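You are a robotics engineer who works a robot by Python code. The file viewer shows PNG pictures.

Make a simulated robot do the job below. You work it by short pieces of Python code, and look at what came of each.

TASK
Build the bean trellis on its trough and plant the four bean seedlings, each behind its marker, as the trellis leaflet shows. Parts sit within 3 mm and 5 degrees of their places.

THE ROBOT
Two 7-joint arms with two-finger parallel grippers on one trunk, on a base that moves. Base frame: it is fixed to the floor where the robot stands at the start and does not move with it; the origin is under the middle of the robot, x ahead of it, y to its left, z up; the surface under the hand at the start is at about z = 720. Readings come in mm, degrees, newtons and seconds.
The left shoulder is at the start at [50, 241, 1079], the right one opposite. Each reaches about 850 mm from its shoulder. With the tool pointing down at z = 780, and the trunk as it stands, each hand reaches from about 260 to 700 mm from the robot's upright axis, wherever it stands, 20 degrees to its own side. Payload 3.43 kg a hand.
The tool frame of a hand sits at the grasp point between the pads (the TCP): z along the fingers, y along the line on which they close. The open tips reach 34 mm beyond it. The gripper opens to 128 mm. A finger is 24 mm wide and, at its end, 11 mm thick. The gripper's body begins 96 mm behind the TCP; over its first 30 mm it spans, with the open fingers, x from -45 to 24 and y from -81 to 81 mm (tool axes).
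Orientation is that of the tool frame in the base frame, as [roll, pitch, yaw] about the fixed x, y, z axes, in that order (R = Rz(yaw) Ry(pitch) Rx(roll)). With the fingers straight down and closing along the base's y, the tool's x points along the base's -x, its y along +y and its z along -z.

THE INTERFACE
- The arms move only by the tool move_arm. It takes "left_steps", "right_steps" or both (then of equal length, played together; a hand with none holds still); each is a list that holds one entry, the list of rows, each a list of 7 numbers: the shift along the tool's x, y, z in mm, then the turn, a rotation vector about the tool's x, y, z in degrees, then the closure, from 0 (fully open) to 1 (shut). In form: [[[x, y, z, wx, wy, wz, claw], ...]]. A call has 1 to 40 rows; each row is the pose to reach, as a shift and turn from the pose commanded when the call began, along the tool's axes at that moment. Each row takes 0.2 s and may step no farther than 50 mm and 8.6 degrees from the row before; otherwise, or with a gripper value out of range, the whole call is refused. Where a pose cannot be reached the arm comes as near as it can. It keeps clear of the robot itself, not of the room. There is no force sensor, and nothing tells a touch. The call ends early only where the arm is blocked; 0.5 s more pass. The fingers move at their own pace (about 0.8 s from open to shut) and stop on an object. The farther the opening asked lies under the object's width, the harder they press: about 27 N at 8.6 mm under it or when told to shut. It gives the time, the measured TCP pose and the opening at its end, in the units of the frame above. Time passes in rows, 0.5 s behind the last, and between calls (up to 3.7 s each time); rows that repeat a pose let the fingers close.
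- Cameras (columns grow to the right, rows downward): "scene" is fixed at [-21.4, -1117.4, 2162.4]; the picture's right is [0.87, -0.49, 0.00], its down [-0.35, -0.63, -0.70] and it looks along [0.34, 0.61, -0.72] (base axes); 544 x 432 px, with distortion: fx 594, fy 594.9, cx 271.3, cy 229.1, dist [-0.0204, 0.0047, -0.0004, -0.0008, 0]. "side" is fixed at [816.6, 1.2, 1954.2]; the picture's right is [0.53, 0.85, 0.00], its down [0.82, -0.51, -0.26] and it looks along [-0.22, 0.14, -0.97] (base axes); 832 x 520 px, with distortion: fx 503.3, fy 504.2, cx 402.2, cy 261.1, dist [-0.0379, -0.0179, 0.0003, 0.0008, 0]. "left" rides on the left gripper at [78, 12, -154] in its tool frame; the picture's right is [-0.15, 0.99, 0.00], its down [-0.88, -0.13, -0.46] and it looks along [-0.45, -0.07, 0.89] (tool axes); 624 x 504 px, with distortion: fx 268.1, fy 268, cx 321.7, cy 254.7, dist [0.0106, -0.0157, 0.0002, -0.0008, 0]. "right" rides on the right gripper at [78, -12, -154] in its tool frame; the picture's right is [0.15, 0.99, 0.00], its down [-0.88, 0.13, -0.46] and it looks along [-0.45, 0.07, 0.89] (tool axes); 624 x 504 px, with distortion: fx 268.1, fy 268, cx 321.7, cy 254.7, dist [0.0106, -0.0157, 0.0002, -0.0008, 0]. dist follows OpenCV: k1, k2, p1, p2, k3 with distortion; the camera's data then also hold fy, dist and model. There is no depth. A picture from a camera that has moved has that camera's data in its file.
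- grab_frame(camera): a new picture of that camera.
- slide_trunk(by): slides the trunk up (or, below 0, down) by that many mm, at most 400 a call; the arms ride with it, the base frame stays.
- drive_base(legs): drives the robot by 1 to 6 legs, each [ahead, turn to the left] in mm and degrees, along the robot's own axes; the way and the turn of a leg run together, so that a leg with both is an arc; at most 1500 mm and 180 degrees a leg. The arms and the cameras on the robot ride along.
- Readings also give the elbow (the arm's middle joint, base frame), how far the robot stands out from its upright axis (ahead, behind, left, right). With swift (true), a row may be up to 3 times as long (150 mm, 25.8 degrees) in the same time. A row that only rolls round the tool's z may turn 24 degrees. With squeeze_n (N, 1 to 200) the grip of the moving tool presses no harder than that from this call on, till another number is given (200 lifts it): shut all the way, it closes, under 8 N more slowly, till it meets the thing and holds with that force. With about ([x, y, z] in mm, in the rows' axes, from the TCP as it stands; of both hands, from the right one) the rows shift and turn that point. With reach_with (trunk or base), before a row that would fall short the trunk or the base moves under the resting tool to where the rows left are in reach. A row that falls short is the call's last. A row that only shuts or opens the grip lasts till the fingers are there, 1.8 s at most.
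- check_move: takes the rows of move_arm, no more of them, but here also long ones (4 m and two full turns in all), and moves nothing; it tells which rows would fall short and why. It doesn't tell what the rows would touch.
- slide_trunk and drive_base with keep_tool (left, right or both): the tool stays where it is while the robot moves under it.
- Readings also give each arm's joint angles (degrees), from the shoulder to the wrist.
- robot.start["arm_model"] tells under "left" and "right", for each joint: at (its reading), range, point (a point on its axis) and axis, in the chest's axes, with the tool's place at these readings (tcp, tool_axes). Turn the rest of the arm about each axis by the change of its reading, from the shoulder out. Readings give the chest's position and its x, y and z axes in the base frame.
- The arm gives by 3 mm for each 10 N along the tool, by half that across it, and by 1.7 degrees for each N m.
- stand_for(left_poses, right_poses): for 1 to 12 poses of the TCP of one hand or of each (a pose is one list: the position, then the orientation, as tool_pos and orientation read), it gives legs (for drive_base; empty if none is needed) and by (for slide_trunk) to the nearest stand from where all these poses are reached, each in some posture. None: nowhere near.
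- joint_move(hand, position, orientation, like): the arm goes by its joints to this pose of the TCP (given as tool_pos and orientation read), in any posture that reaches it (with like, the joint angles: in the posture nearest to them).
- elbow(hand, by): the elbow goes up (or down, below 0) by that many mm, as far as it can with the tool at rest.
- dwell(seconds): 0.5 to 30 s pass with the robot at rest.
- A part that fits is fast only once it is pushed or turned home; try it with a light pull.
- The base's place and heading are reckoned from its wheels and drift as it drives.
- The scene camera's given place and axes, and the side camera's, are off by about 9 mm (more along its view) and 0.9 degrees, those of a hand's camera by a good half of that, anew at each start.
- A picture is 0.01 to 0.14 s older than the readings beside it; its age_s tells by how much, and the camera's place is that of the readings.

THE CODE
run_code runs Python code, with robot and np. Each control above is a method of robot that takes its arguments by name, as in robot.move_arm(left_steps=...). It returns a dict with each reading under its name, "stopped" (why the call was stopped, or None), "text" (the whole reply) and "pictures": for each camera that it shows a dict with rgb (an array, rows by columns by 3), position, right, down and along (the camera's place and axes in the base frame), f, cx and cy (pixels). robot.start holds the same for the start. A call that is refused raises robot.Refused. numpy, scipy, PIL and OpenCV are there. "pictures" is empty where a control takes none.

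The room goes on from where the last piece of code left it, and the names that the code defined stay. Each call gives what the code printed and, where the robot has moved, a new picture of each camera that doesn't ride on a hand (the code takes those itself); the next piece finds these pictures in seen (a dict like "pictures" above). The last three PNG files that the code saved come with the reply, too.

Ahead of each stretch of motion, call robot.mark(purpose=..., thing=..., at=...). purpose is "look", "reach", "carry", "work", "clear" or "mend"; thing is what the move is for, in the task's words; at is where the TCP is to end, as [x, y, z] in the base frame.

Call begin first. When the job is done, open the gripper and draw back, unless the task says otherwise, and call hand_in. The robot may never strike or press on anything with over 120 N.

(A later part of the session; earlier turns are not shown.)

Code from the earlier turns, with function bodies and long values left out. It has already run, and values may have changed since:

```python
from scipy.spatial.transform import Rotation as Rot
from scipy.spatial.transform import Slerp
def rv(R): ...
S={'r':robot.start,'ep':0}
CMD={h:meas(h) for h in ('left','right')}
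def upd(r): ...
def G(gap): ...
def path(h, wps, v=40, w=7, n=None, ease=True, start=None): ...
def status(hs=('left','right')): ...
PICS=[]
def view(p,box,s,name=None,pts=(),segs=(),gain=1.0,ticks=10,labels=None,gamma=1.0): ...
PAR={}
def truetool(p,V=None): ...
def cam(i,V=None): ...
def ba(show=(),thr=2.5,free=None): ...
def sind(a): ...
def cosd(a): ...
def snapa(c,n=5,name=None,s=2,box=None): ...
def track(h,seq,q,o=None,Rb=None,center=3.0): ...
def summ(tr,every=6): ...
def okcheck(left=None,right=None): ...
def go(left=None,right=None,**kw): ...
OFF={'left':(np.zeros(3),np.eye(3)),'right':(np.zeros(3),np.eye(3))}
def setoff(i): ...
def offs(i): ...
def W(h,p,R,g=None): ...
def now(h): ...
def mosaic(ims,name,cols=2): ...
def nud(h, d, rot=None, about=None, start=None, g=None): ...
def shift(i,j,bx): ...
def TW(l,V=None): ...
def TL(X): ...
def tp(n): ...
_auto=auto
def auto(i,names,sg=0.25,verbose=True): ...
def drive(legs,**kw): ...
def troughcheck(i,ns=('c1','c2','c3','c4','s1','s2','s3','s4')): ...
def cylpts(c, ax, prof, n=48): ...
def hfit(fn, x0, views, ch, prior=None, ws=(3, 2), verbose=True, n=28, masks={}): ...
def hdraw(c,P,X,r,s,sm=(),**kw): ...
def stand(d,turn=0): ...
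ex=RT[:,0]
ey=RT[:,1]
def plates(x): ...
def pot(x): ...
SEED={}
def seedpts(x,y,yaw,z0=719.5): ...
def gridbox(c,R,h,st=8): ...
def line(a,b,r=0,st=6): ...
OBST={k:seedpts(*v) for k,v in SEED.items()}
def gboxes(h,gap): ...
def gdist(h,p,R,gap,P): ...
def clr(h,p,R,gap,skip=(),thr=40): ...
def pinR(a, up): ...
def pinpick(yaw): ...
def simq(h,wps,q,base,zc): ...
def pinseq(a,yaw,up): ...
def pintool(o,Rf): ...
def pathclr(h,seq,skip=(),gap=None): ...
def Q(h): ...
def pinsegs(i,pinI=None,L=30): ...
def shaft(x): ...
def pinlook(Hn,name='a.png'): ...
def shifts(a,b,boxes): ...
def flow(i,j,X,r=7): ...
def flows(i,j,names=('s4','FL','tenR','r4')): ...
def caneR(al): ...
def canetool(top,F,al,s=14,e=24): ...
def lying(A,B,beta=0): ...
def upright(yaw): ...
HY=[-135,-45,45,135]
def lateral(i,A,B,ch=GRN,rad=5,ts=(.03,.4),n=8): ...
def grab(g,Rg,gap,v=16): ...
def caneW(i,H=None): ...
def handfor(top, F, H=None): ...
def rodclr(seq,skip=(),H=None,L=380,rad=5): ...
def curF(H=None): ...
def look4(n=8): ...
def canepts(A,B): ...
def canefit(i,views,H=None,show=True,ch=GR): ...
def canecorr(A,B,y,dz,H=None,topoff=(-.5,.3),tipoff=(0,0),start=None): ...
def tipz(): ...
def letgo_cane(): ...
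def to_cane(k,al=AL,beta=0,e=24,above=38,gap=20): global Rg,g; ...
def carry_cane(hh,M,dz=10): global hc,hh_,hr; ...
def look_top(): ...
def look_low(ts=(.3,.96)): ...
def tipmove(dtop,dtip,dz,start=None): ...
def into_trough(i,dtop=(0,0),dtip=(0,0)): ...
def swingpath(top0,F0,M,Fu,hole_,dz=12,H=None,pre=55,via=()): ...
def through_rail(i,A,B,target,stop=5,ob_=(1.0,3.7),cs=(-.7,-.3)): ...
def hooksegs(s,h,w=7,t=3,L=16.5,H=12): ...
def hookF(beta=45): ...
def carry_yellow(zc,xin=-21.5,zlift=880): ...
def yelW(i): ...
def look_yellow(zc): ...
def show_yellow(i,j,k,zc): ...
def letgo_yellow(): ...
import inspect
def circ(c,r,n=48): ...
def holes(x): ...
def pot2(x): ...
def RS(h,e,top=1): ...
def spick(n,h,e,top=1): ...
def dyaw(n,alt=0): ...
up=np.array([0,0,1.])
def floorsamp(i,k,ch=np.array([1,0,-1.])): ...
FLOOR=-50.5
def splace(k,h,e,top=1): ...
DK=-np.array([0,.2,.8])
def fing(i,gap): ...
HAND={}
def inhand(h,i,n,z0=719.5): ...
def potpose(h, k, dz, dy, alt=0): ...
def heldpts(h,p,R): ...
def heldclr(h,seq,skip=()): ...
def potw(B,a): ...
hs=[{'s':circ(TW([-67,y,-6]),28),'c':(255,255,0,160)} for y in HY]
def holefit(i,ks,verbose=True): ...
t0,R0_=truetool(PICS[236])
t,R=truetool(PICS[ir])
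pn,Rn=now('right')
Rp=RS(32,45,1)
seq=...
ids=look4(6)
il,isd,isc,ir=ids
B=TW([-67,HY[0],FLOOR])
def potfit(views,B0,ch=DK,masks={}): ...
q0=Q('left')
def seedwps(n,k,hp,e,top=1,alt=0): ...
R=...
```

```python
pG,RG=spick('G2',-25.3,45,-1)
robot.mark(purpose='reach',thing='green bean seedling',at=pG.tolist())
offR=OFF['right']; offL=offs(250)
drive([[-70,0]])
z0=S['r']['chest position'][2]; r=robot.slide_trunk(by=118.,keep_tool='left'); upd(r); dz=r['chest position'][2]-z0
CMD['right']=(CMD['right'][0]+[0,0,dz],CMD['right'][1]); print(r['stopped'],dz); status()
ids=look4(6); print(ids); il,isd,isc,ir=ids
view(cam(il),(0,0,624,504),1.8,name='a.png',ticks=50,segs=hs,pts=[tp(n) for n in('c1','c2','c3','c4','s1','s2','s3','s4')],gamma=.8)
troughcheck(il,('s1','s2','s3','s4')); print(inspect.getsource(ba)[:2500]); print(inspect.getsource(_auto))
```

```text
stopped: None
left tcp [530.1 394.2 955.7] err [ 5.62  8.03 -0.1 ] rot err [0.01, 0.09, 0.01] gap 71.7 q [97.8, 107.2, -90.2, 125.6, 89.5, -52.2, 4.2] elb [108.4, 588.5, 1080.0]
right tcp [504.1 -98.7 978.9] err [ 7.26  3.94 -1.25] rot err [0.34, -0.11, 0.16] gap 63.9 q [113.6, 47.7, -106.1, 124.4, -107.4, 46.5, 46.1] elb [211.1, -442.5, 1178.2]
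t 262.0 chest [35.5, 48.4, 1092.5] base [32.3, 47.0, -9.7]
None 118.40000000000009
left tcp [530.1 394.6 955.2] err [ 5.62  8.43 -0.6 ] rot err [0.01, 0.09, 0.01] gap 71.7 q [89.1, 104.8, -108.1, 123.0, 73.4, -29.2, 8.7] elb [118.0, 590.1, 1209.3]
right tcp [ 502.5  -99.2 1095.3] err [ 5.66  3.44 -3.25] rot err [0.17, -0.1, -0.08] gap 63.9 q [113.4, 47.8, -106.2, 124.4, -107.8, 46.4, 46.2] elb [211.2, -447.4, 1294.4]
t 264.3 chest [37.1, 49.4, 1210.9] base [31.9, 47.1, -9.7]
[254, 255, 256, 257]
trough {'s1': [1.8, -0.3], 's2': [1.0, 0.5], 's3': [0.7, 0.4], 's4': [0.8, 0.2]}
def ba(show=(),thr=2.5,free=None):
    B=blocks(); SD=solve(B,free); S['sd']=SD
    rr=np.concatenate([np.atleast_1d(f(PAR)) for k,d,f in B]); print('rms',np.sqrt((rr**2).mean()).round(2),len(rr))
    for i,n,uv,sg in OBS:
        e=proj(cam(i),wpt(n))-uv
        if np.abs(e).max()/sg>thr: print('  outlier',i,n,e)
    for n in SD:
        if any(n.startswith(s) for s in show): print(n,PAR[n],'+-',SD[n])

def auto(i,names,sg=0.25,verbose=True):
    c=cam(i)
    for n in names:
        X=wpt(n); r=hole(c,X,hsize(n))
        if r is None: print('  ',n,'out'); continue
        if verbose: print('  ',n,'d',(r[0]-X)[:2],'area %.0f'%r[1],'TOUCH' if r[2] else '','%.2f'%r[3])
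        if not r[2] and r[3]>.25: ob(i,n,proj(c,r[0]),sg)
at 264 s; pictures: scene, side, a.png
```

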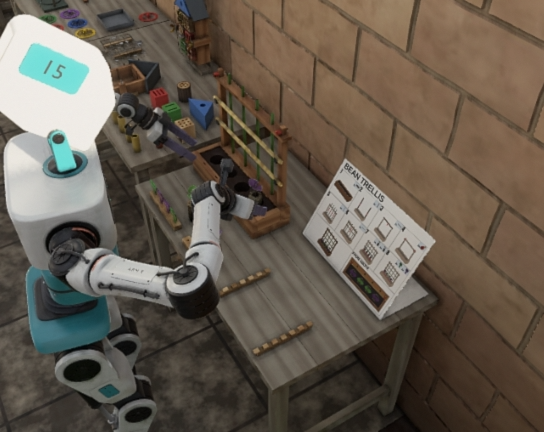

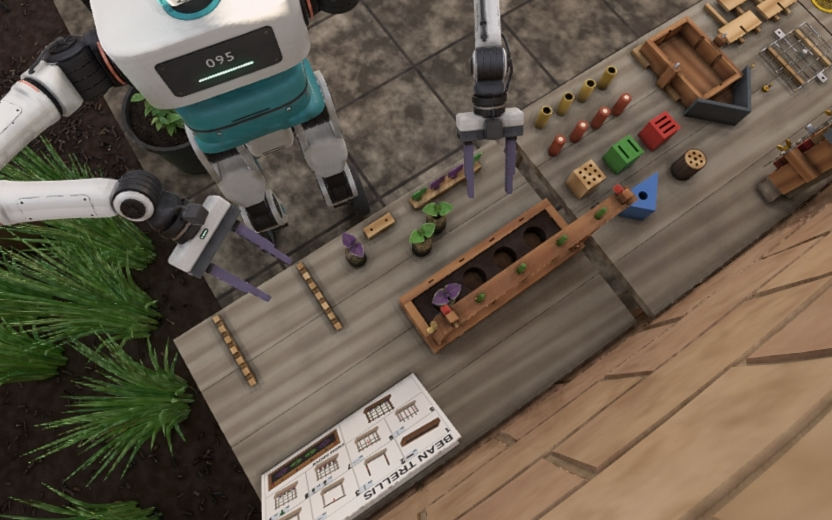

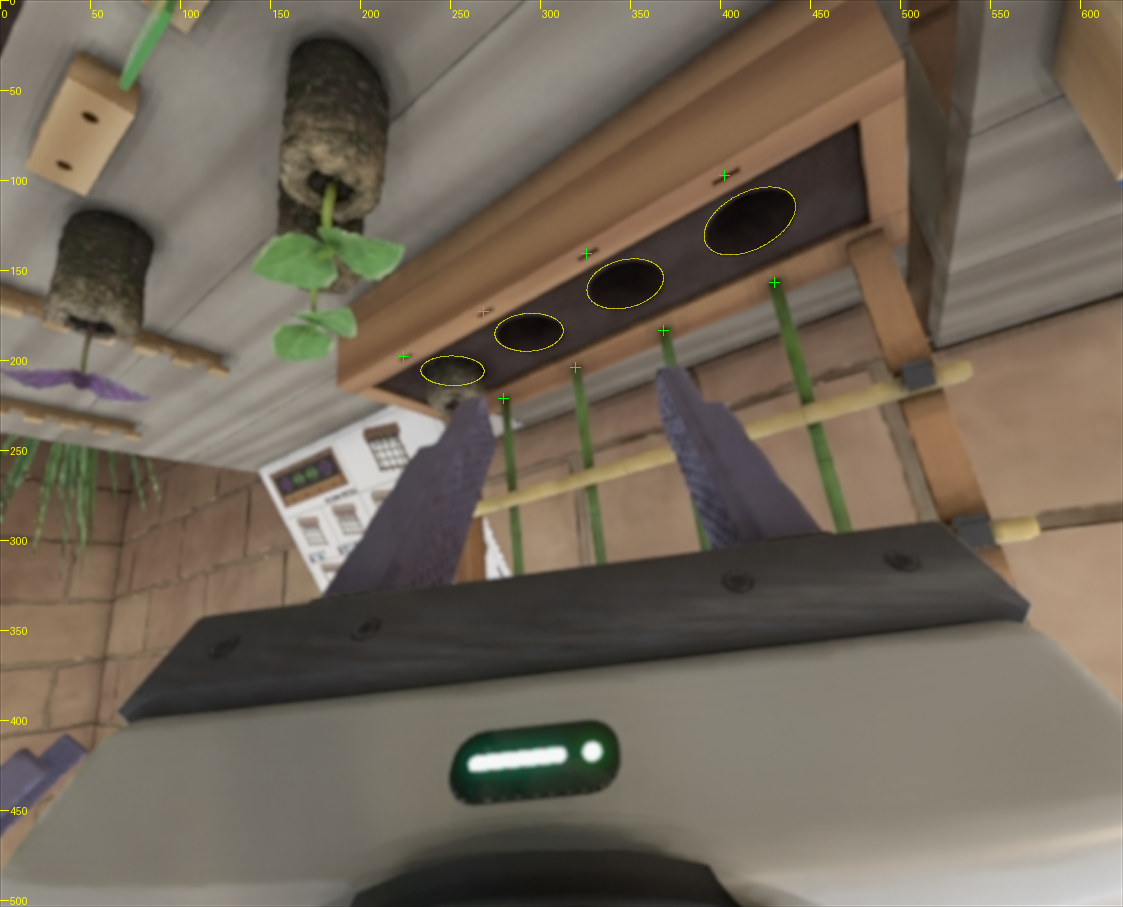

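```python
print([k for k in PAR if not k.startswith('n')])
print(PAR['ep4'],PAR['ep5'])
view(cam(257),(0,0,624,504),1.8,name='a.png',ticks=50,segs=hs,pts=[tp(n) for n in('c1','c2','c3','c4','s1','s2','s3','s4')],gamma=.8)
```

```text
['he_right', 'he_left', 'he_side', 'he_scene', 'tr', 'trb', 'fing', 'scr', 'ztab', 'p_F0', 'p_F1', 'p_F2', 'p_sqR', 'p_r1', 'p_tenA', 'p_tFL', 'p_pinR', 'p_pinL', 'p_iFR', 'p_iFL', 'p_tFR', 'p_tenB', 'p_lBL', 'p_lBR', 'p_r2', 'p_r3', 'p_r4', 'p_sqL', 'p_lTL', 'pA', 'pdim', 'hA', 'sw', 'tp1', 'ep1', 'pB', 'rl', 'rdim', 'hB', 'ep2', 'ten', 'hB2', 'lean', 'hR', 'sqw', 'rp61', 'rp64', 'rp67', 'ep3', 'ep4', 'ep5']
[ 1.   -0.38 -0.24] [ 1.   -0.38 -0.24]
at 264 s; pictures: a.png
```

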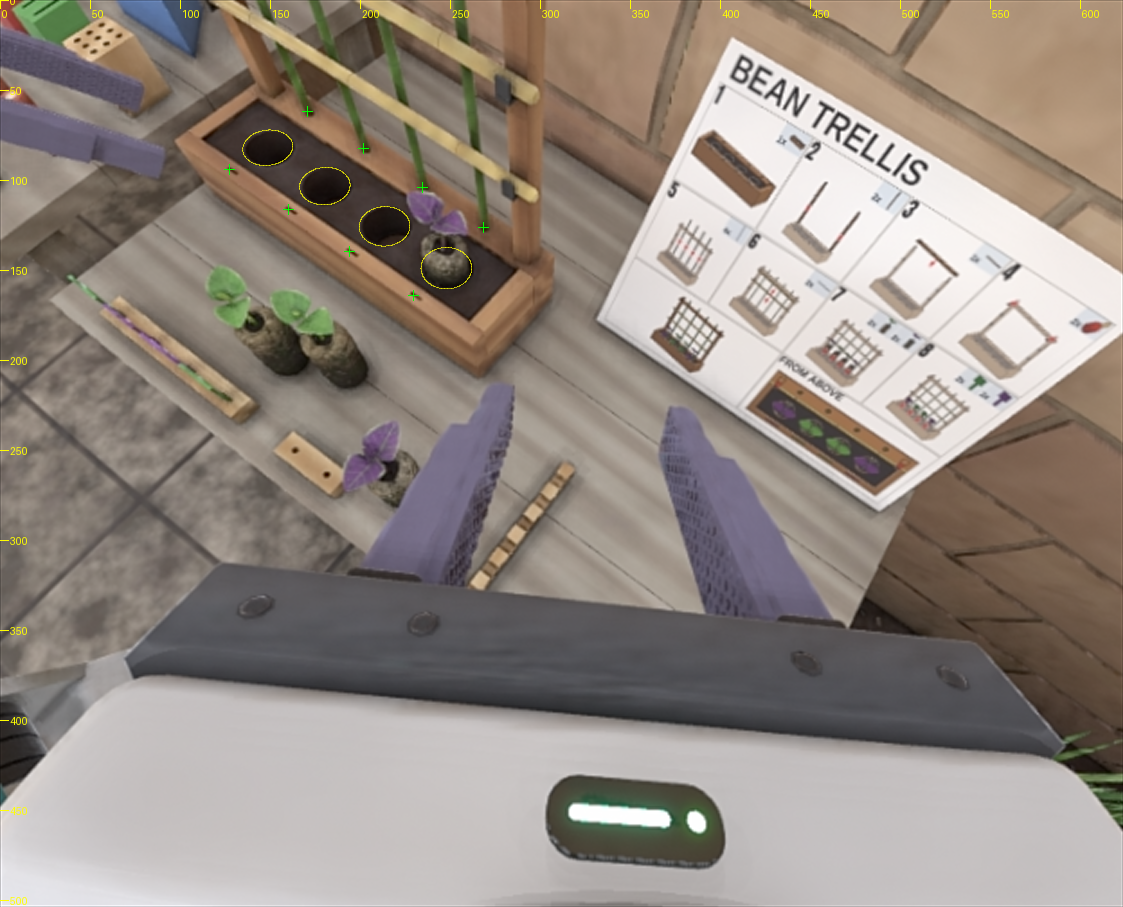

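```python
auto(254,('s1','s2','s3','s4')); auto(257,('s1','s2','s3','s4'))
print([n for n in ('n254','n257') if n in PAR])
ba(show=('ep5','n254','n257'),free=['ep5','n254','n257'],thr=4)
def potn(x): return [cylpts([x[0],x[1],719.5],[0,0,1],[(0,21),(3,23),(72,25),(76,21)])]
ims=[]
for n,vs in(('G2',[254]),('G2',[254,257,255]),('G1',[257,255]),('P1',[254,255])):
    x,sm=hfit(potn,SEED[n][:2],[(cam(i),[0]) for i in vs],DK,n=48,verbose=False); print(n,vs,x,SEED[n])
    c=cam(vs[0]); X=np.array([x[0],x[1],780.]); d=(X-c['position'])@c['along']; r=80*c['f']/d
    ims.append(hdraw(c,potn(x),X,r,400/r,gamma=.7,ticks=10,sm=sm[0][2]))
mosaic(ims,'a.png',2)
```

```text
s1@1 d [ 1.81 -0.28] area 74  0.31
   s2@1 d [0.97 0.52] area 69  0.41
   s3@1 d [0.67 0.37] area 70  0.53
   s4@1 d [0.8  0.25] area 69  0.59
   s1@1 d [ 1.45 -1.35] area 56  0.65
   s2@1 d [ 1.25 -2.26] area 64  0.65
   s3@1 d [ 1.12 -2.46] area 69  0.64
   s4@1 d [ 0.87 -3.38] area 69  0.62
[]
Traceback (most recent call last):
  File "code14", line 145, in ba
    rr=np.concatenate([np.atleast_1d(f(PAR)) for k,d,f in B]); print('rms',np.sqrt((rr**2).mean()).round(2),len(rr))
                                     ~^^^^^
  File "code25", line 17, in f
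    A,B=fn(V); c=camf(V) if camf else cam(i,V)
        ~~^^^
  File "code29", line 19, in fn
    o,R=inhand(n,al,V); hw=V['pdim'][0]/2; return o+R@[-hw,s*hw,bot],o+R@[-hw,s*hw,top]
        ~~~~~~^^^^^^^^
  File "code184", line 3, in inhand
    t,R=truetool(PICS[i]); b=R.T@(np.array([*SEED[n][:2],z0])-t); a=R.T@up; l=R.T@np.array([cosd(SEED[n][2]),sind(SEED[n][2]),0])
                                             ~~~~^^^
TypeError: unhashable type: 'dict'
at 264 s; pictures: none, as the robot has not moved
```

```python
potinhand=inhand
print(PAR['ep5'],S['sd'],[ (n,PAR[n]) for n in ('n254','n257') if n in PAR])
troughcheck(254,('s1','s2','s3','s4')); troughcheck(257,('s1','s2','s3','s4'))
def potn(x): return [cylpts([x[0],x[1],719.5],[0,0,1],[(0,21),(3,23),(72,25),(76,21)])]
ims=[]
for n,vs in(('G2',[254]),('G2',[254,257,255]),('G1',[257,255]),('P1',[254,255])):
    x,sm=hfit(potn,SEED[n][:2],[(cam(i),[0]) for i in vs],DK,n=48,verbose=False); print(n,vs,x,SEED[n])
    c=cam(vs[0]); X=np.array([x[0],x[1],780.]); d=(X-c['position'])@c['along']; r=80*c['f']/d
    ims.append(hdraw(c,potn(x),X,r,400/r,gamma=.7,ticks=10,sm=sm[0][2]))
mosaic(ims,'a.png',2)
```

```text
[-0.31 -0.38 -0.35] {'ep5': array([0.69, 0.64, 0.12]), 'n254': array([0.61, 0.6 , 0.41, 0.08, 0.1 , 0.09]), 'n257': array([0.61, 0.61, 0.64, 0.06, 0.09, 0.08])} [('n254', array([ 0.14, -0.25,  0.07,  0.02, -0.01, -0.01])), ('n257', array([-0.15,  0.25,  0.43,  0.13, -0.  ,  0.04]))]
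trough {'s1': [0.4, -0.5], 's2': [-0.2, 0.2], 's3': [-0.3, 0.1], 's4': [0.1, -0.0]}
trough {'s1': [0.0, 0.3], 's2': [-0.0, -0.2], 's3': [0.0, 0.0], 's4': [-0.0, -0.3]}
G2 [254] [495.84 293.02] [495.24 292.91  64.65]
G2 [254, 257, 255] [495.98 292.46] [495.24 292.91  64.65]
G1 [257, 255] [526.63 228.93] [525.58 228.98  94.17]
P1 [254, 255] [464.6   76.73] [464.    78.3    8.03]
at 264 s; pictures: a.png
```

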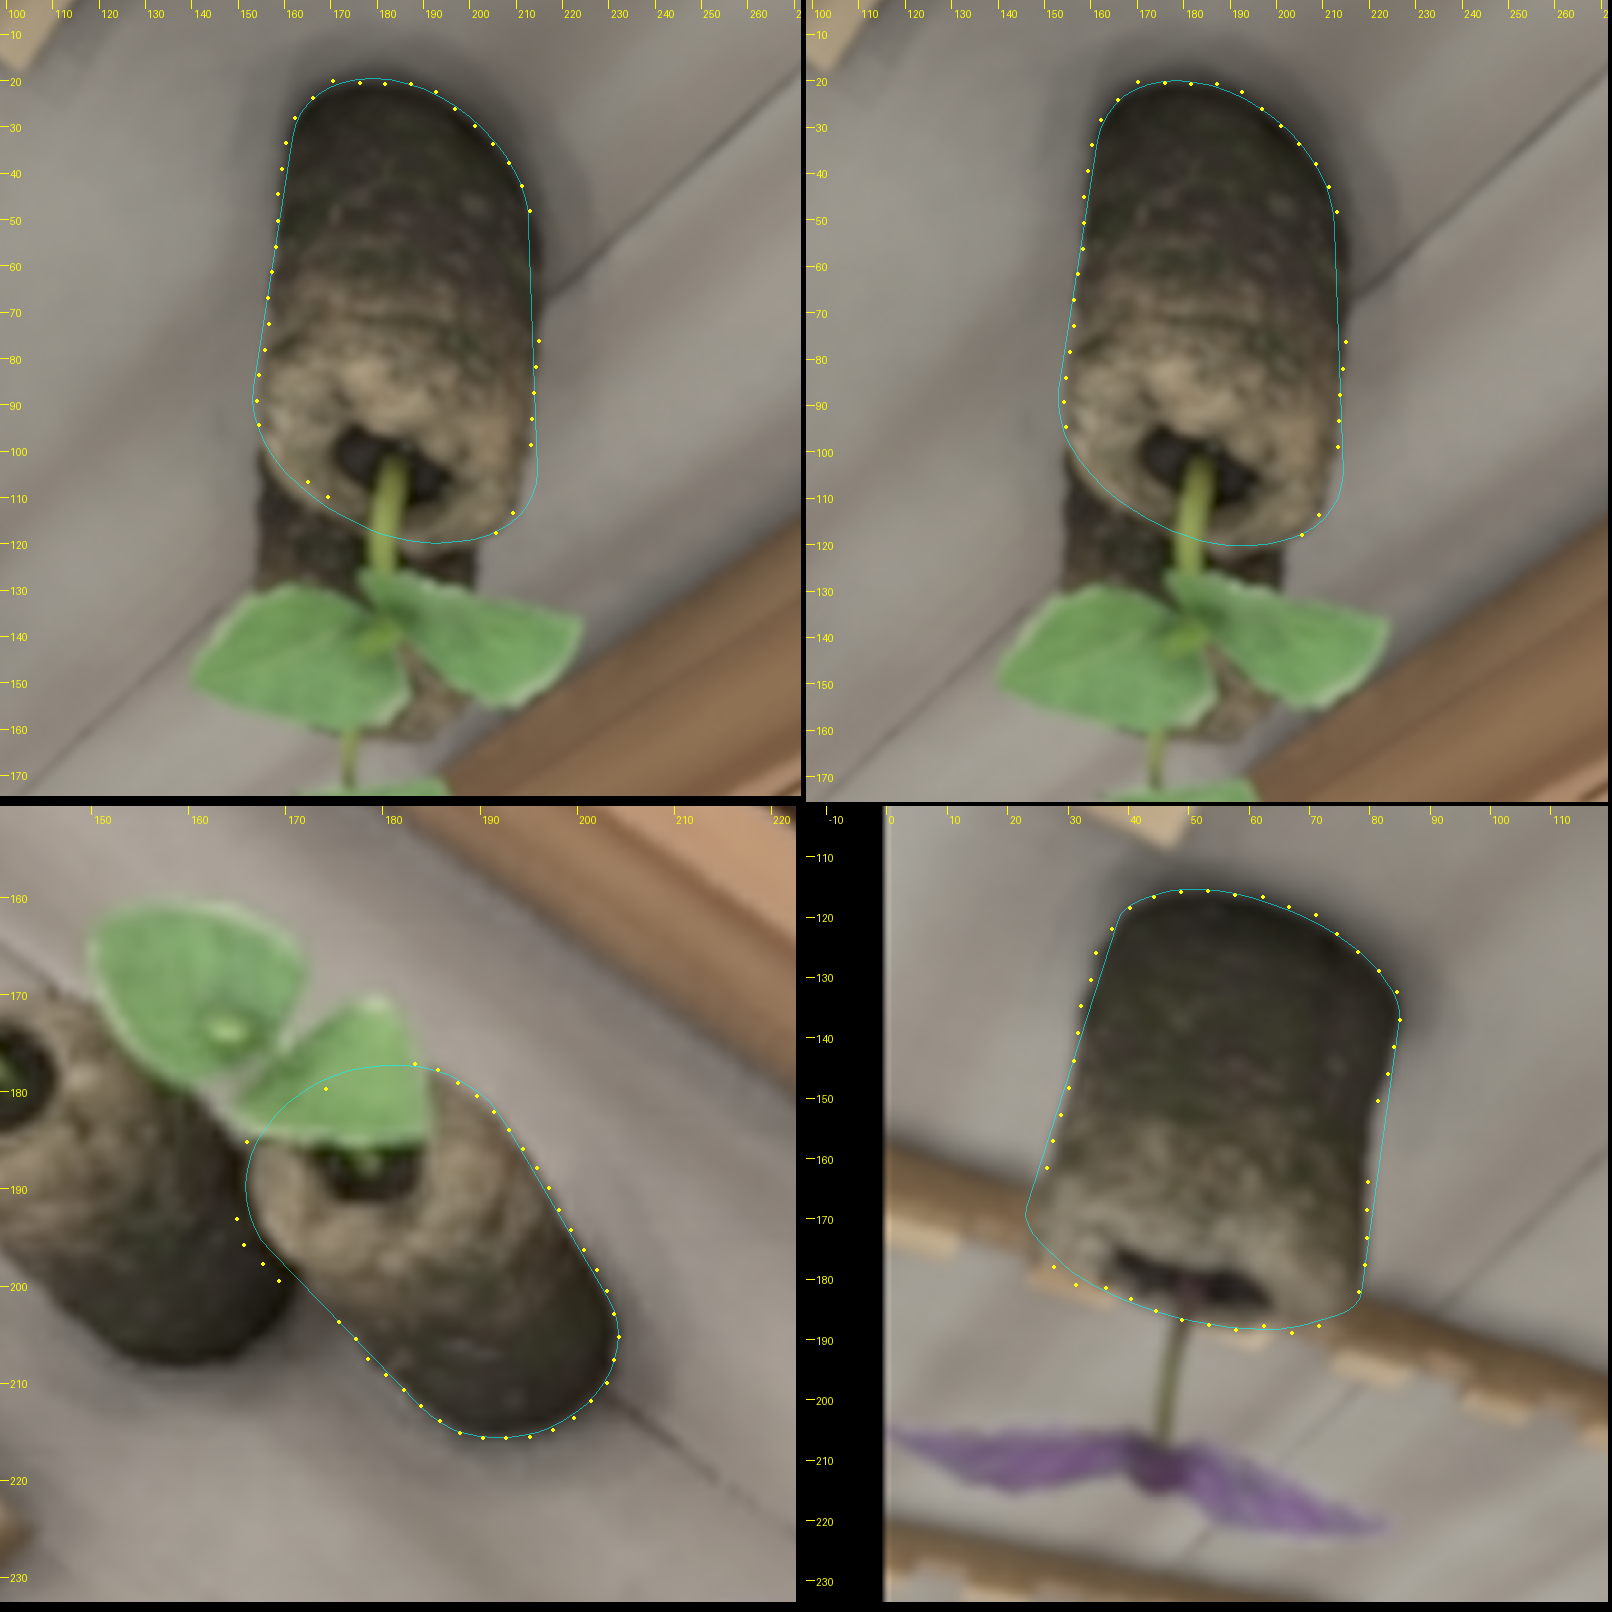

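```python
SEED['G2'][:2]=[495.8,292.8]; SEED['G1'][:2]=[526.3,229.0]; SEED['P1'][:2]=[464.4,77.4]
for n in('G1','G2','P1'): OBST[n]=seedpts(*SEED[n])
setoff(254); setoff(257); print(OFF['left'][0])
pG,RG=spick('G2',-25.3,45,-1)
seq=path('left',[W('left',pG-95*RG[:,2]+[8,8,14],RG,G(70)),W('left',pG-62*RG[:,2],RG,G(70))],v=28)
print(len(seq),pathclr('left',seq)); summ(track('left',seq,Q('left')),2)
robot.mark(purpose='reach',thing='green bean seedling',at=pG.tolist())
go(left=seq)
i=snapa('left',6)['id']; print(i,offs(i)[0],rv(offs(i)[1]))
x,sm=hfit(potn,SEED['G2'][:2],[(cam(i),[0])],DK,n=48,verbose=False); print(x)
xx,yy,yaw=SEED['G2']
hdraw(cam(i),potn(SEED['G2']),[xx,yy,790],110,4.5,ticks=20,sm=sm[0][2],gamma=.7,segs=fing(i,70)+[np.array([[xx+38*s*cosd(yaw),yy+38*s*sind(yaw),839] for s in(-1,1)])]).save('b.png')
```

```text
[ 6.09  7.1  -1.24]
8 {'G2': (13.3, 0), 'M0': (28.3, 0)}
  max err 0.2 min margin 4 min elbow z 1183
      [  86.  108. -108.  130.   65.  -28.   16.] [  99.  588. 1210.] 0.1
      [  84.  114. -116.  138.   44.  -25.   30.] [  68.  583. 1214.] 0.2
      [  91.  113. -133.  140.   22.  -26.   46.] [  72.  584. 1195.] 0.2
      [  93.  100. -143.  136.   -6.  -29.   75.] [ 137.  588. 1193.] 0.2
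      [  90.   96. -143.  135.  -12.  -30.   84.] [ 163.  587. 1195.] 0.1
left tcp [441.  317.2 845.1] err [ 5.07  6.59 -0.89] rot err [0.27, 0.09, 0.15] gap 69.8 q [96.2, 96.8, -147.9, 133.1, -9.2, -28.9, 80.4] elb [155.9, 585.8, 1194.2]
t 266.3 chest [35.5, 50.6, 1213.9] base [31.9, 47.1, -9.7]
258 [4.52 7.47 0.15] [0.31 0.02 0.14]
[494.07 294.32]
at 266 s; pictures: scene, side, b.png
```

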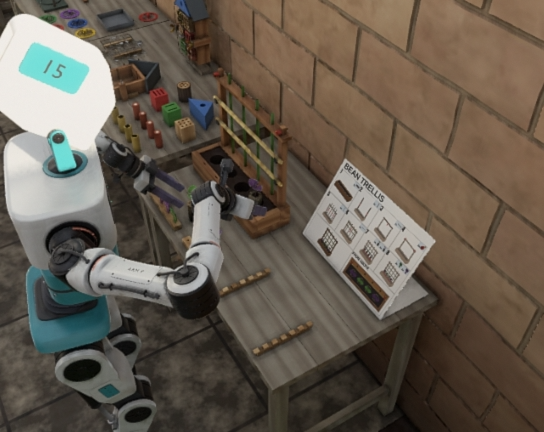

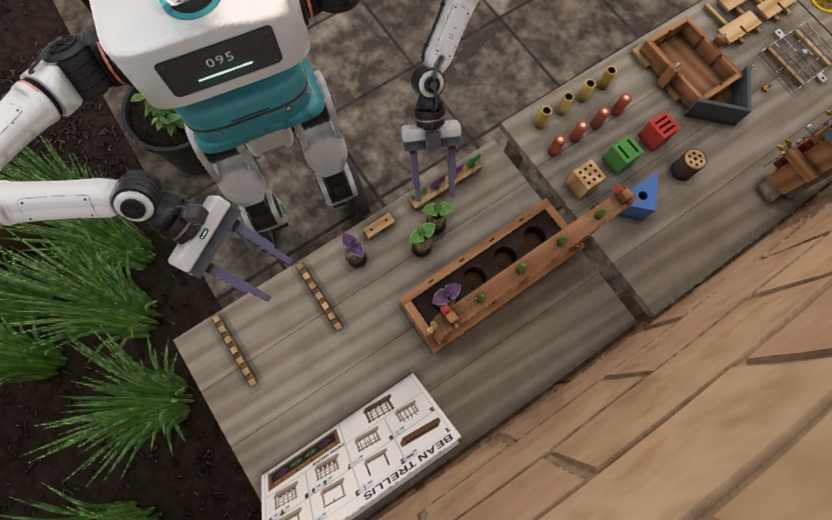

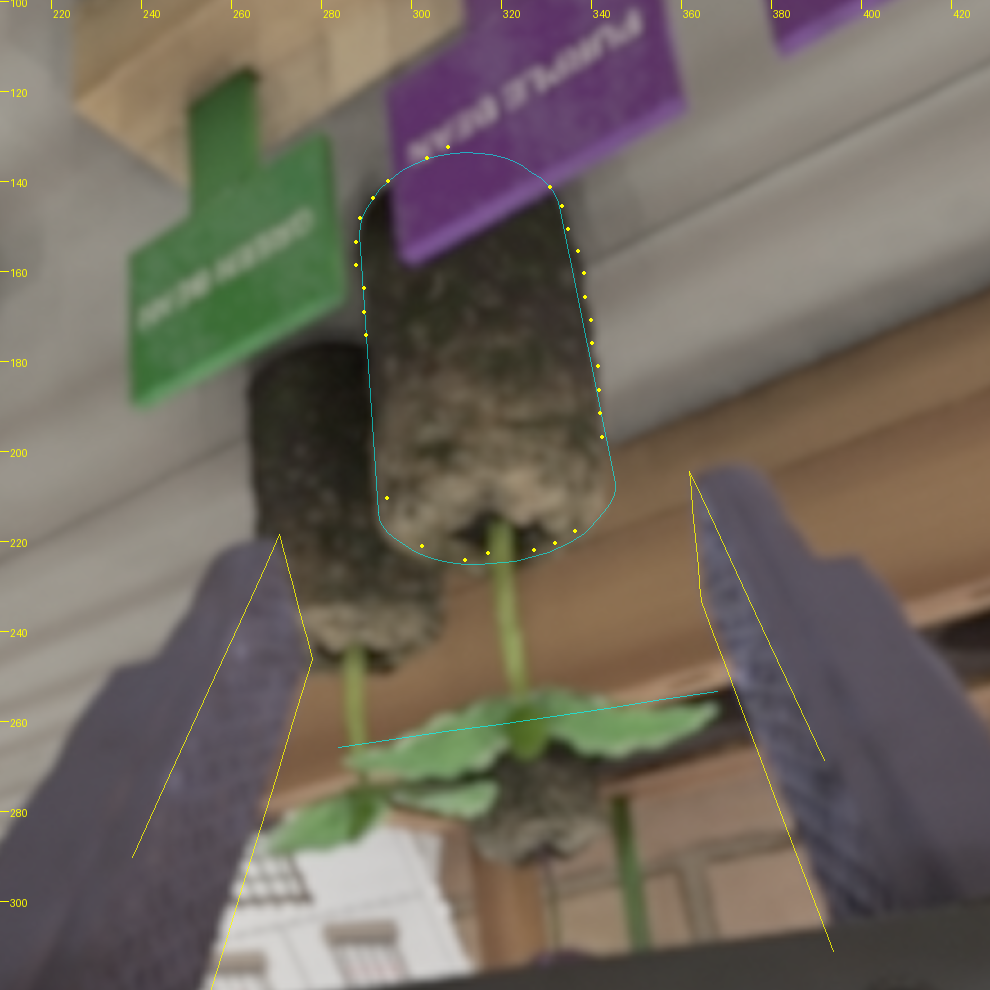

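```python
setoff(258); SEED['G2'][:2]=[495.8,293.1]; pG,RG=spick('G2',-25.3,45,-1)
seq=path('left',[W('left',pG,RG,G(66))],v=17); print(pathclr('left',seq))
go(left=seq)
i0=snapa('left',6)['id']; t,R=truetool(PICS[i0]); print(i0,t-pG,rv(R@RG.T))
x,sm=hfit(potn,SEED['G2'][:2],[(cam(i0),[0])],DK,n=48,verbose=False); print(x)
xx,yy,yaw=SEED['G2']
hdraw(cam(i0),potn(SEED['G2']),[xx,yy,780],110,4.5,ticks=20,sm=sm[0][2],gamma=.7,segs=fing(i0,67)).save('b.png')
```

```text
{'G2': (9.8, 0), 'M0': (27.0, 1), 'G1': (15.6, 0)}
left tcp [482.3 299.8 799.2] err [ 5.05  7.75 -1.56] rot err [0.18, 0.08, -0.05] gap 67.0 q [77.5, 78.4, -134.2, 121.5, -21.7, -32.0, 103.9] elb [249.8, 564.7, 1180.2]
t 267.6 chest [35.9, 49.2, 1212.4] base [31.9, 47.1, -9.7]
259 [ 0.7  -0.76 -1.66] [-0.16  0.09 -0.22]
[496.72 292.75]
at 268 s; pictures: scene, side, b.png
```

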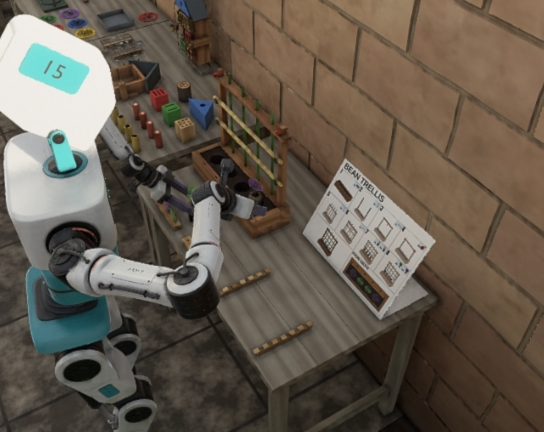

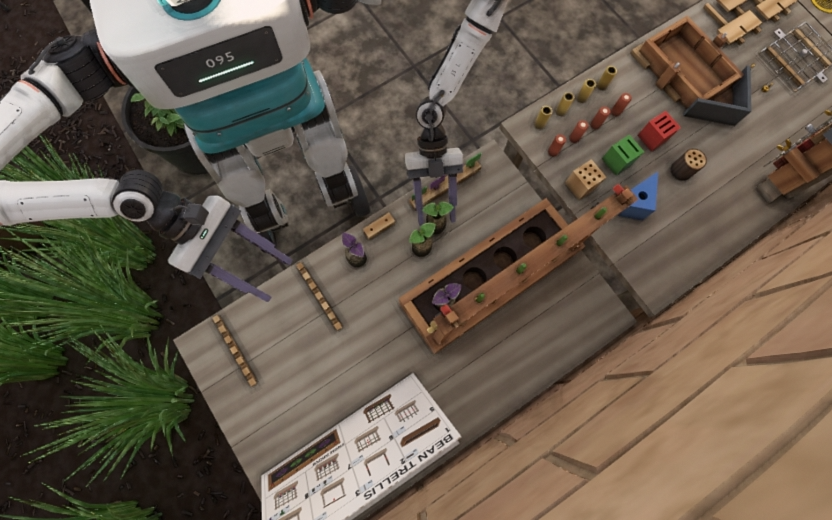

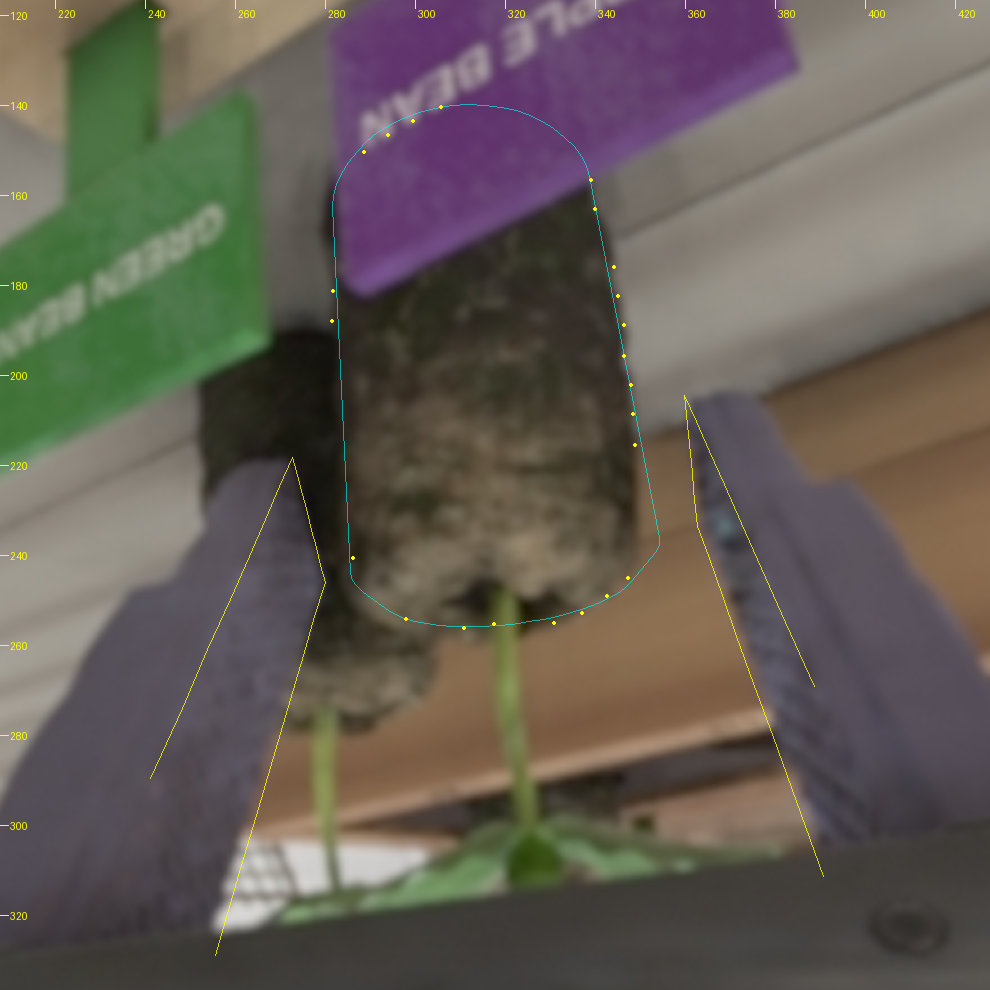

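```python
a=nud('left',[0,.3,1.0]); go(left=[a,(a[0],a[1],1.0)],squeeze_n=8)
i=snapa('left',6)['id']; t,R=truetool(PICS[i]); print(i,t-pG,rv(R@RG.T))
print(shift(i0,i,(295,195,340,255)),shift(i0,i,(220,150,270,200)))
hdraw(cam(i),potn(SEED['G2']),[xx,yy,780],110,4.5,ticks=20,gamma=.7,segs=fing(i,S['r']['left_finger_gap']+1.3)).save('b.png')
potinhand('left',i,'G2'); OBST.pop('G2'); setoff(i)
pq,Rq=potpose('left',2,62,0); print(pq,Rq[:,2])
pn,Rn=now('left'); Rm=Slerp([0,1],Rot.from_matrix([Rn,Rq]))
seq=path('left',[W('left',pn+[0,3,35],Rn),W('left',pn+[35,30,95],Rm(.25).as_matrix()),W('left',pq+[-50,-14,14],Rm(.8).as_matrix()),W('left',pq,Rq)],v=30,w=6)
print(len(seq),pathclr('left',seq),heldclr('left',seq)); summ(track('left',seq,Q('left')),3); print(okcheck(left=seq))
```

```text
left tcp [482.7 299.3 802.7] err [5.45 6.95 0.94] rot err [0.09, 0.23, -0.29] gap 44.4 q [77.8, 78.7, -134.3, 121.8, -21.3, -31.9, 103.4] elb [246.5, 564.1, 1183.4]
t 270.4 chest [35.6, 49.2, 1212.3] base [31.9, 47.1, -9.7]
260 [ 0.61 -0.93  0.65] [-0.2   0.18 -0.36]
(np.float64(0.0), np.float64(-2.25), 0.88) (np.float64(0.5), np.float64(-2.75), 0.97)
base in tool [47.36  1.04 68.66] axis [-0.71 -0.   -0.71]
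[655.93 372.32 893.3 ] [ 0.71  0.03 -0.71]
10 {'G1': (17.9, 0), 'yl': (39.1, 0)} {'G1': np.float64(10.1), 'trough': np.float64(21.7), 'yl': np.float64(26.2), 'c3': np.float64(38.8)}
  max err 0.1 min margin 12 min elbow z 1184
      [  79.   81. -133.  126.  -16.  -33.   97.] [ 234.  569. 1188.] 0.1
      [  86.   92. -122.  131.   17.  -35.   70.] [ 185.  583. 1201.] 0.0
      [  84.   81. -112.  120.   26.  -44.   77.] [ 240.  567. 1198.] 0.1
      [  78.   72. -104.  106.   29.  -45.   79.] [ 282.  545. 1184.] 0.1
      [  78.   72. -104.  106.   29.  -45.   79.] [ 282.  545. 1184.] 0.1
True
at 270 s; pictures: scene, side, b.png
```

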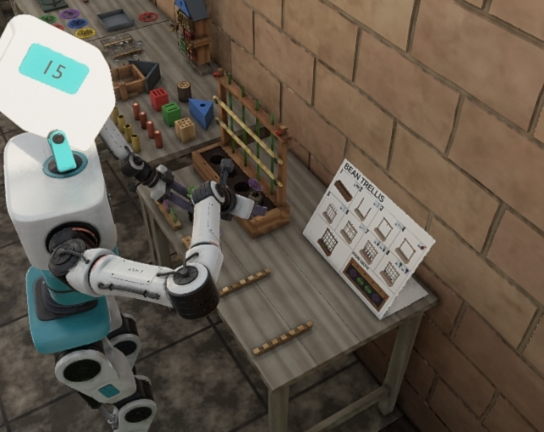

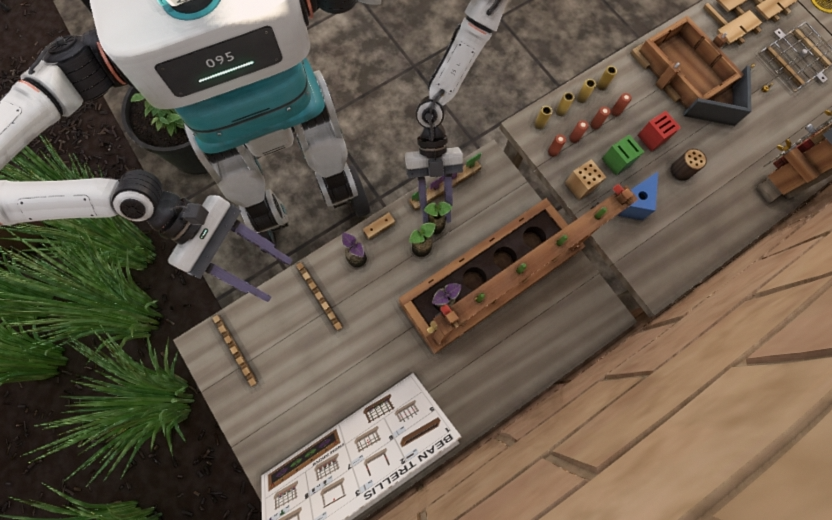

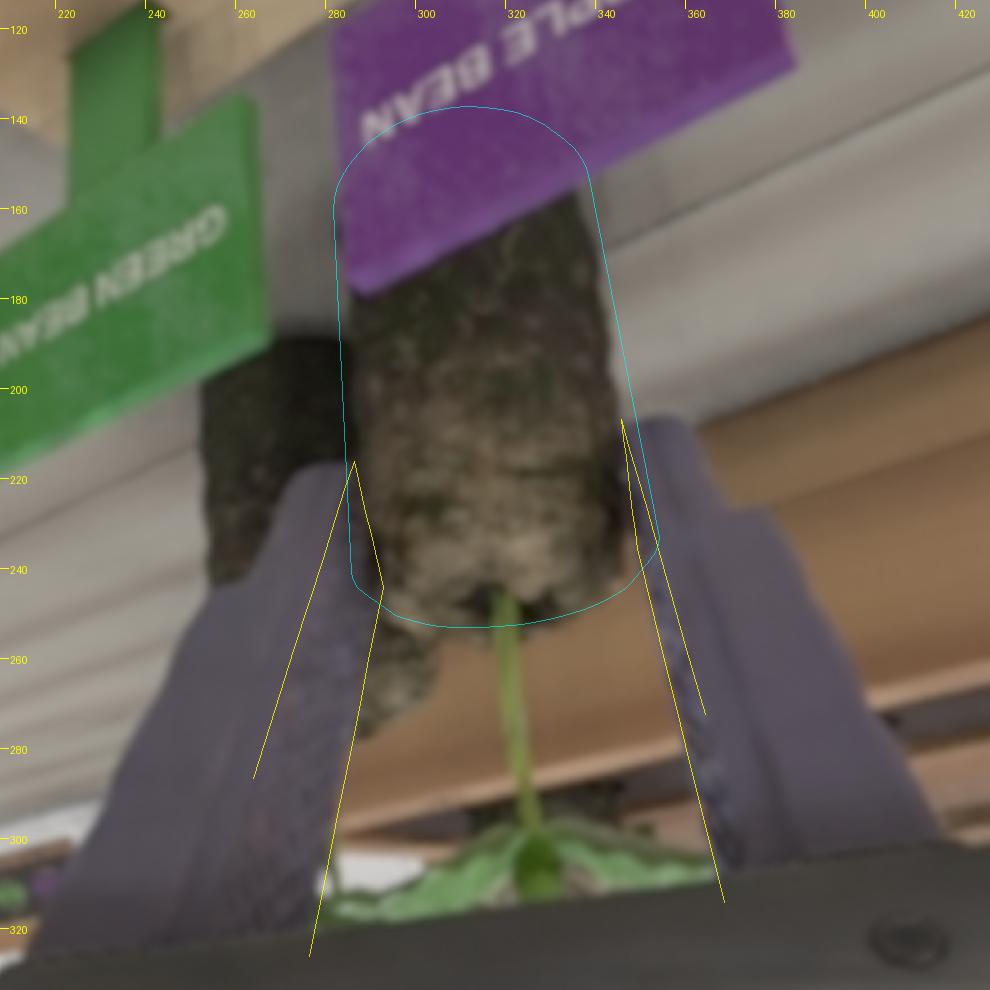

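```python
seq=path('left',[W('left',pn+[-2,5,35],Rn),W('left',pn+[28,36,95],Rm(.25).as_matrix()),W('left',pq+[-50,-10,14],Rm(.8).as_matrix()),W('left',pq,Rq)],v=27,w=6)
print(len(seq),pathclr('left',seq),heldclr('left',seq))
robot.mark(purpose='carry',thing='green bean seedling',at=(pq-62*up).tolist())
go(left=seq)
def hover(h='left'):
    ids=look4(6); print(ids); il,isd,isc,ir=ids; ih=il if h=='left' else ir
    t,R=truetool(PICS[ih]); H=HAND[h]; B=t+R@H['b']; a=R@H['a']; print('pot base local',TL(B),'tilt deg',57.3*a[:2],'off',offs(ih)[0],rv(offs(ih)[1]))
    troughcheck(il,('s1','s2','s3','s4')); troughcheck(ir,('s1','s2','s3','s4'))
    l=R@H['l']; lv=[[B+121*a-38*l,B+121*a+38*l]]
    mosaic([hdraw(cam(il),potw(B,a),B+35*up,85,5,segs=hs+lv,gamma=.6,ticks=20),hdraw(cam(ir),potw(B,a),B+55*up,42,10,segs=hs+lv,gamma=.6,ticks=10)],'a.png',2)
    return ids
ids=hover(); print(shift(260,ids[0],(295,195,340,255)))
```

```text
11 {'G1': (21.2, 0), 'yl': (39.1, 0)} {'G1': np.float64(10.8), 'trough': np.float64(21.7), 'yl': np.float64(26.2), 'c3': np.float64(38.8)}
left tcp [656.9 373.3 892.4] err [ 6.2   6.53 -1.1 ] rot err [-0.11, 0.41, -0.13] gap 40.5 q [83.6, 71.8, -110.6, 104.8, 30.7, -42.9, 79.0] elb [285.3, 544.8, 1189.4]
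t 273.0 chest [35.7, 49.2, 1210.1] base [31.9, 47.1, -9.7]
[261, 262, 263, 264]
pot base local [-65.84  43.79  11.05] tilt deg [0.12 0.17] off [ 6.52  5.29 -0.62] [-0.06  0.31 -0.14]
trough {'s1': [0.5, -1.8], 's2': [0.4, -1.1], 's3': [0.3, -0.4], 's4': [0.3, 0.1]}
trough {'s1': [-1.7, -0.7], 's2': [-2.0, -1.3], 's3': [-2.0, -1.4], 's4': [-2.2, -2.4]}
(np.float64(-0.25), np.float64(0.0), 0.87)
at 273 s; pictures: scene, side, a.png
```

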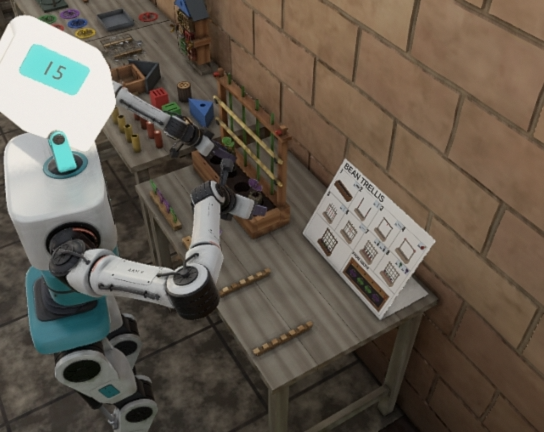

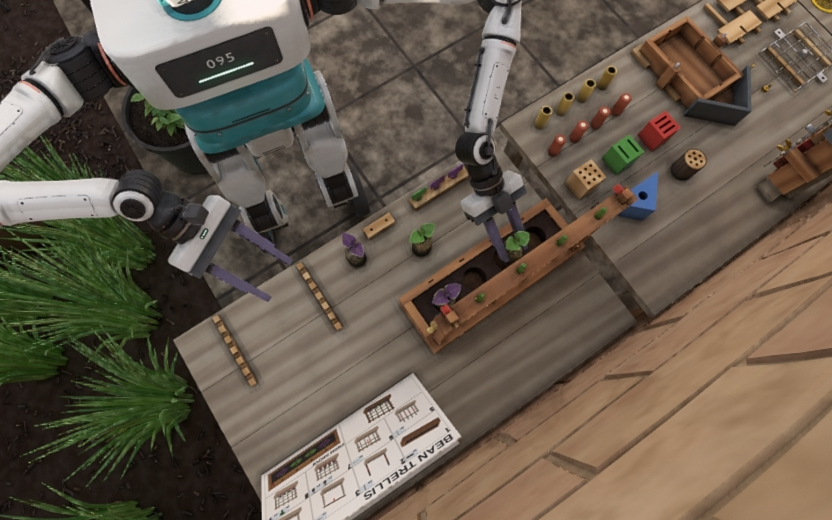

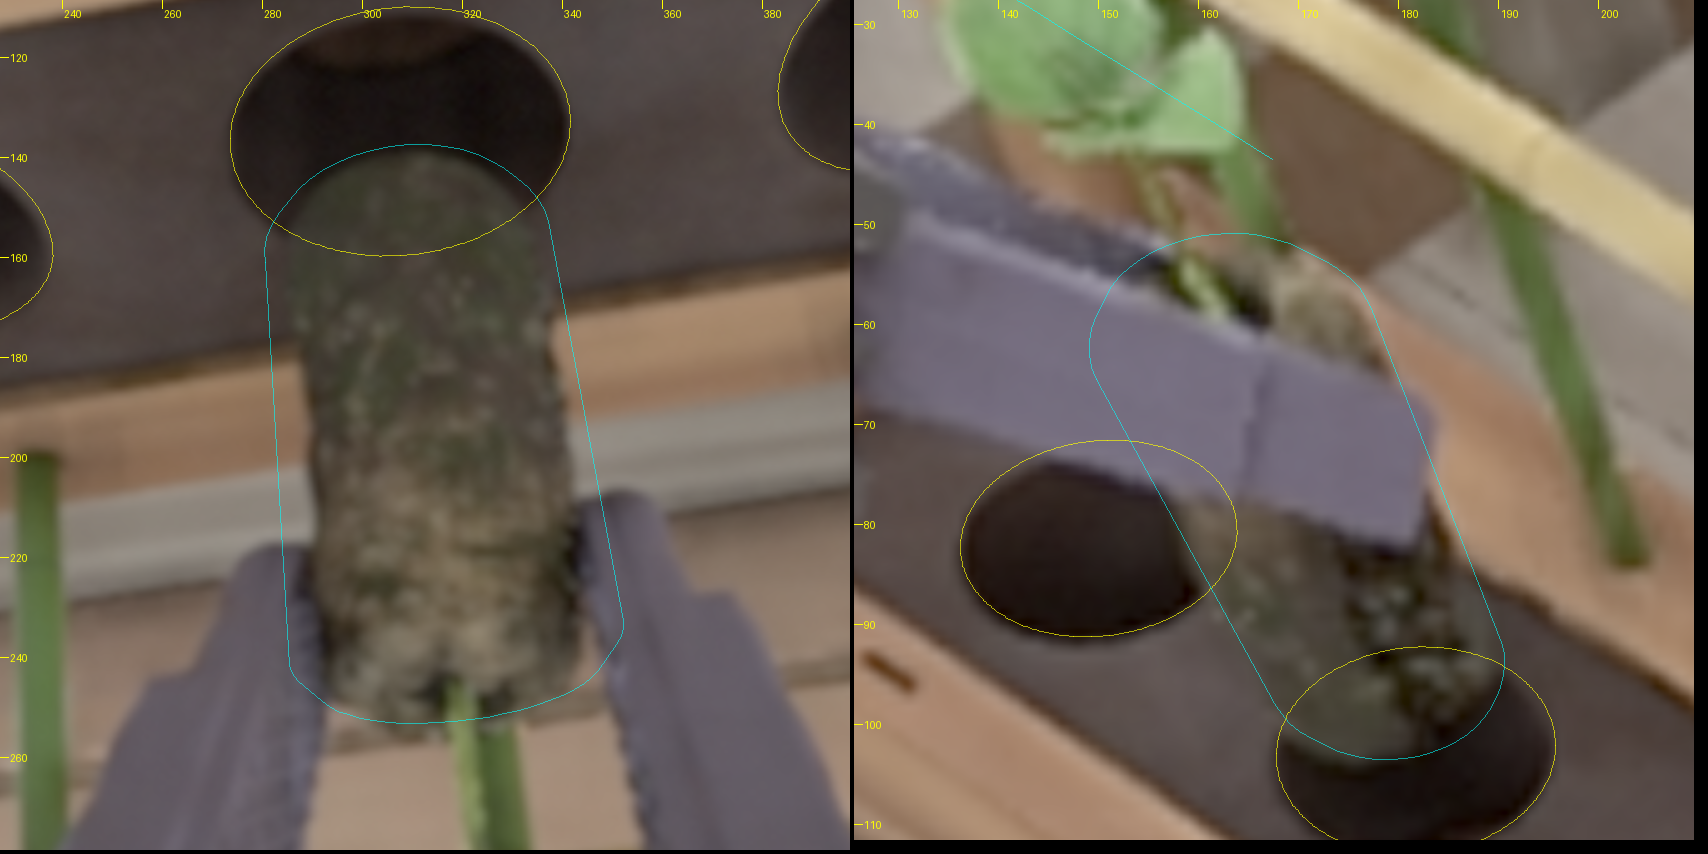

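```python
def lower(k,ih,d=(0,0),h='left'):
    setoff(ih); pq,Rq=potpose(h,k,0.2,0); pq=pq+d[0]*ex+d[1]*ey
    seq=path(h,[W(h,pq+48*up,Rq),W(h,pq,Rq)],v=13); print(len(seq),pathclr(h,seq)); go(**{h:seq})
    return hover(h)
ids=lower(2,261,(.3,-.4)); print(shift(261,ids[0],(295,195,340,255)))
```

```text
6 {'trough': (0.6, 0)}
left tcp [654.9 373.2 832.1] err [ 5.27  5.87 -0.02] rot err [-0.27, 0.23, -0.15] gap 40.5 q [75.1, 67.2, -111.7, 98.2, 19.1, -38.2, 90.5] elb [303.4, 532.2, 1169.2]
t 274.6 chest [36.4, 49.9, 1211.2] base [31.9, 47.1, -9.7]
[265, 266, 267, 268]
pot base local [-67.21  45.48 -50.34] tilt deg [-0.07  0.2 ] off [ 5.88  6.41 -0.67] [-0.26  0.25 -0.04]
trough {'s2': [0.8, -0.6], 's3': [0.5, -0.2], 's4': [0.5, 0.1]}
trough {'s1': [-1.3, -0.6], 's2': [-1.4, -1.4], 's3': [-1.4, -1.5]}
(np.float64(0.0), np.float64(0.0), 0.88)
at 275 s; pictures: scene, side, a.png
```

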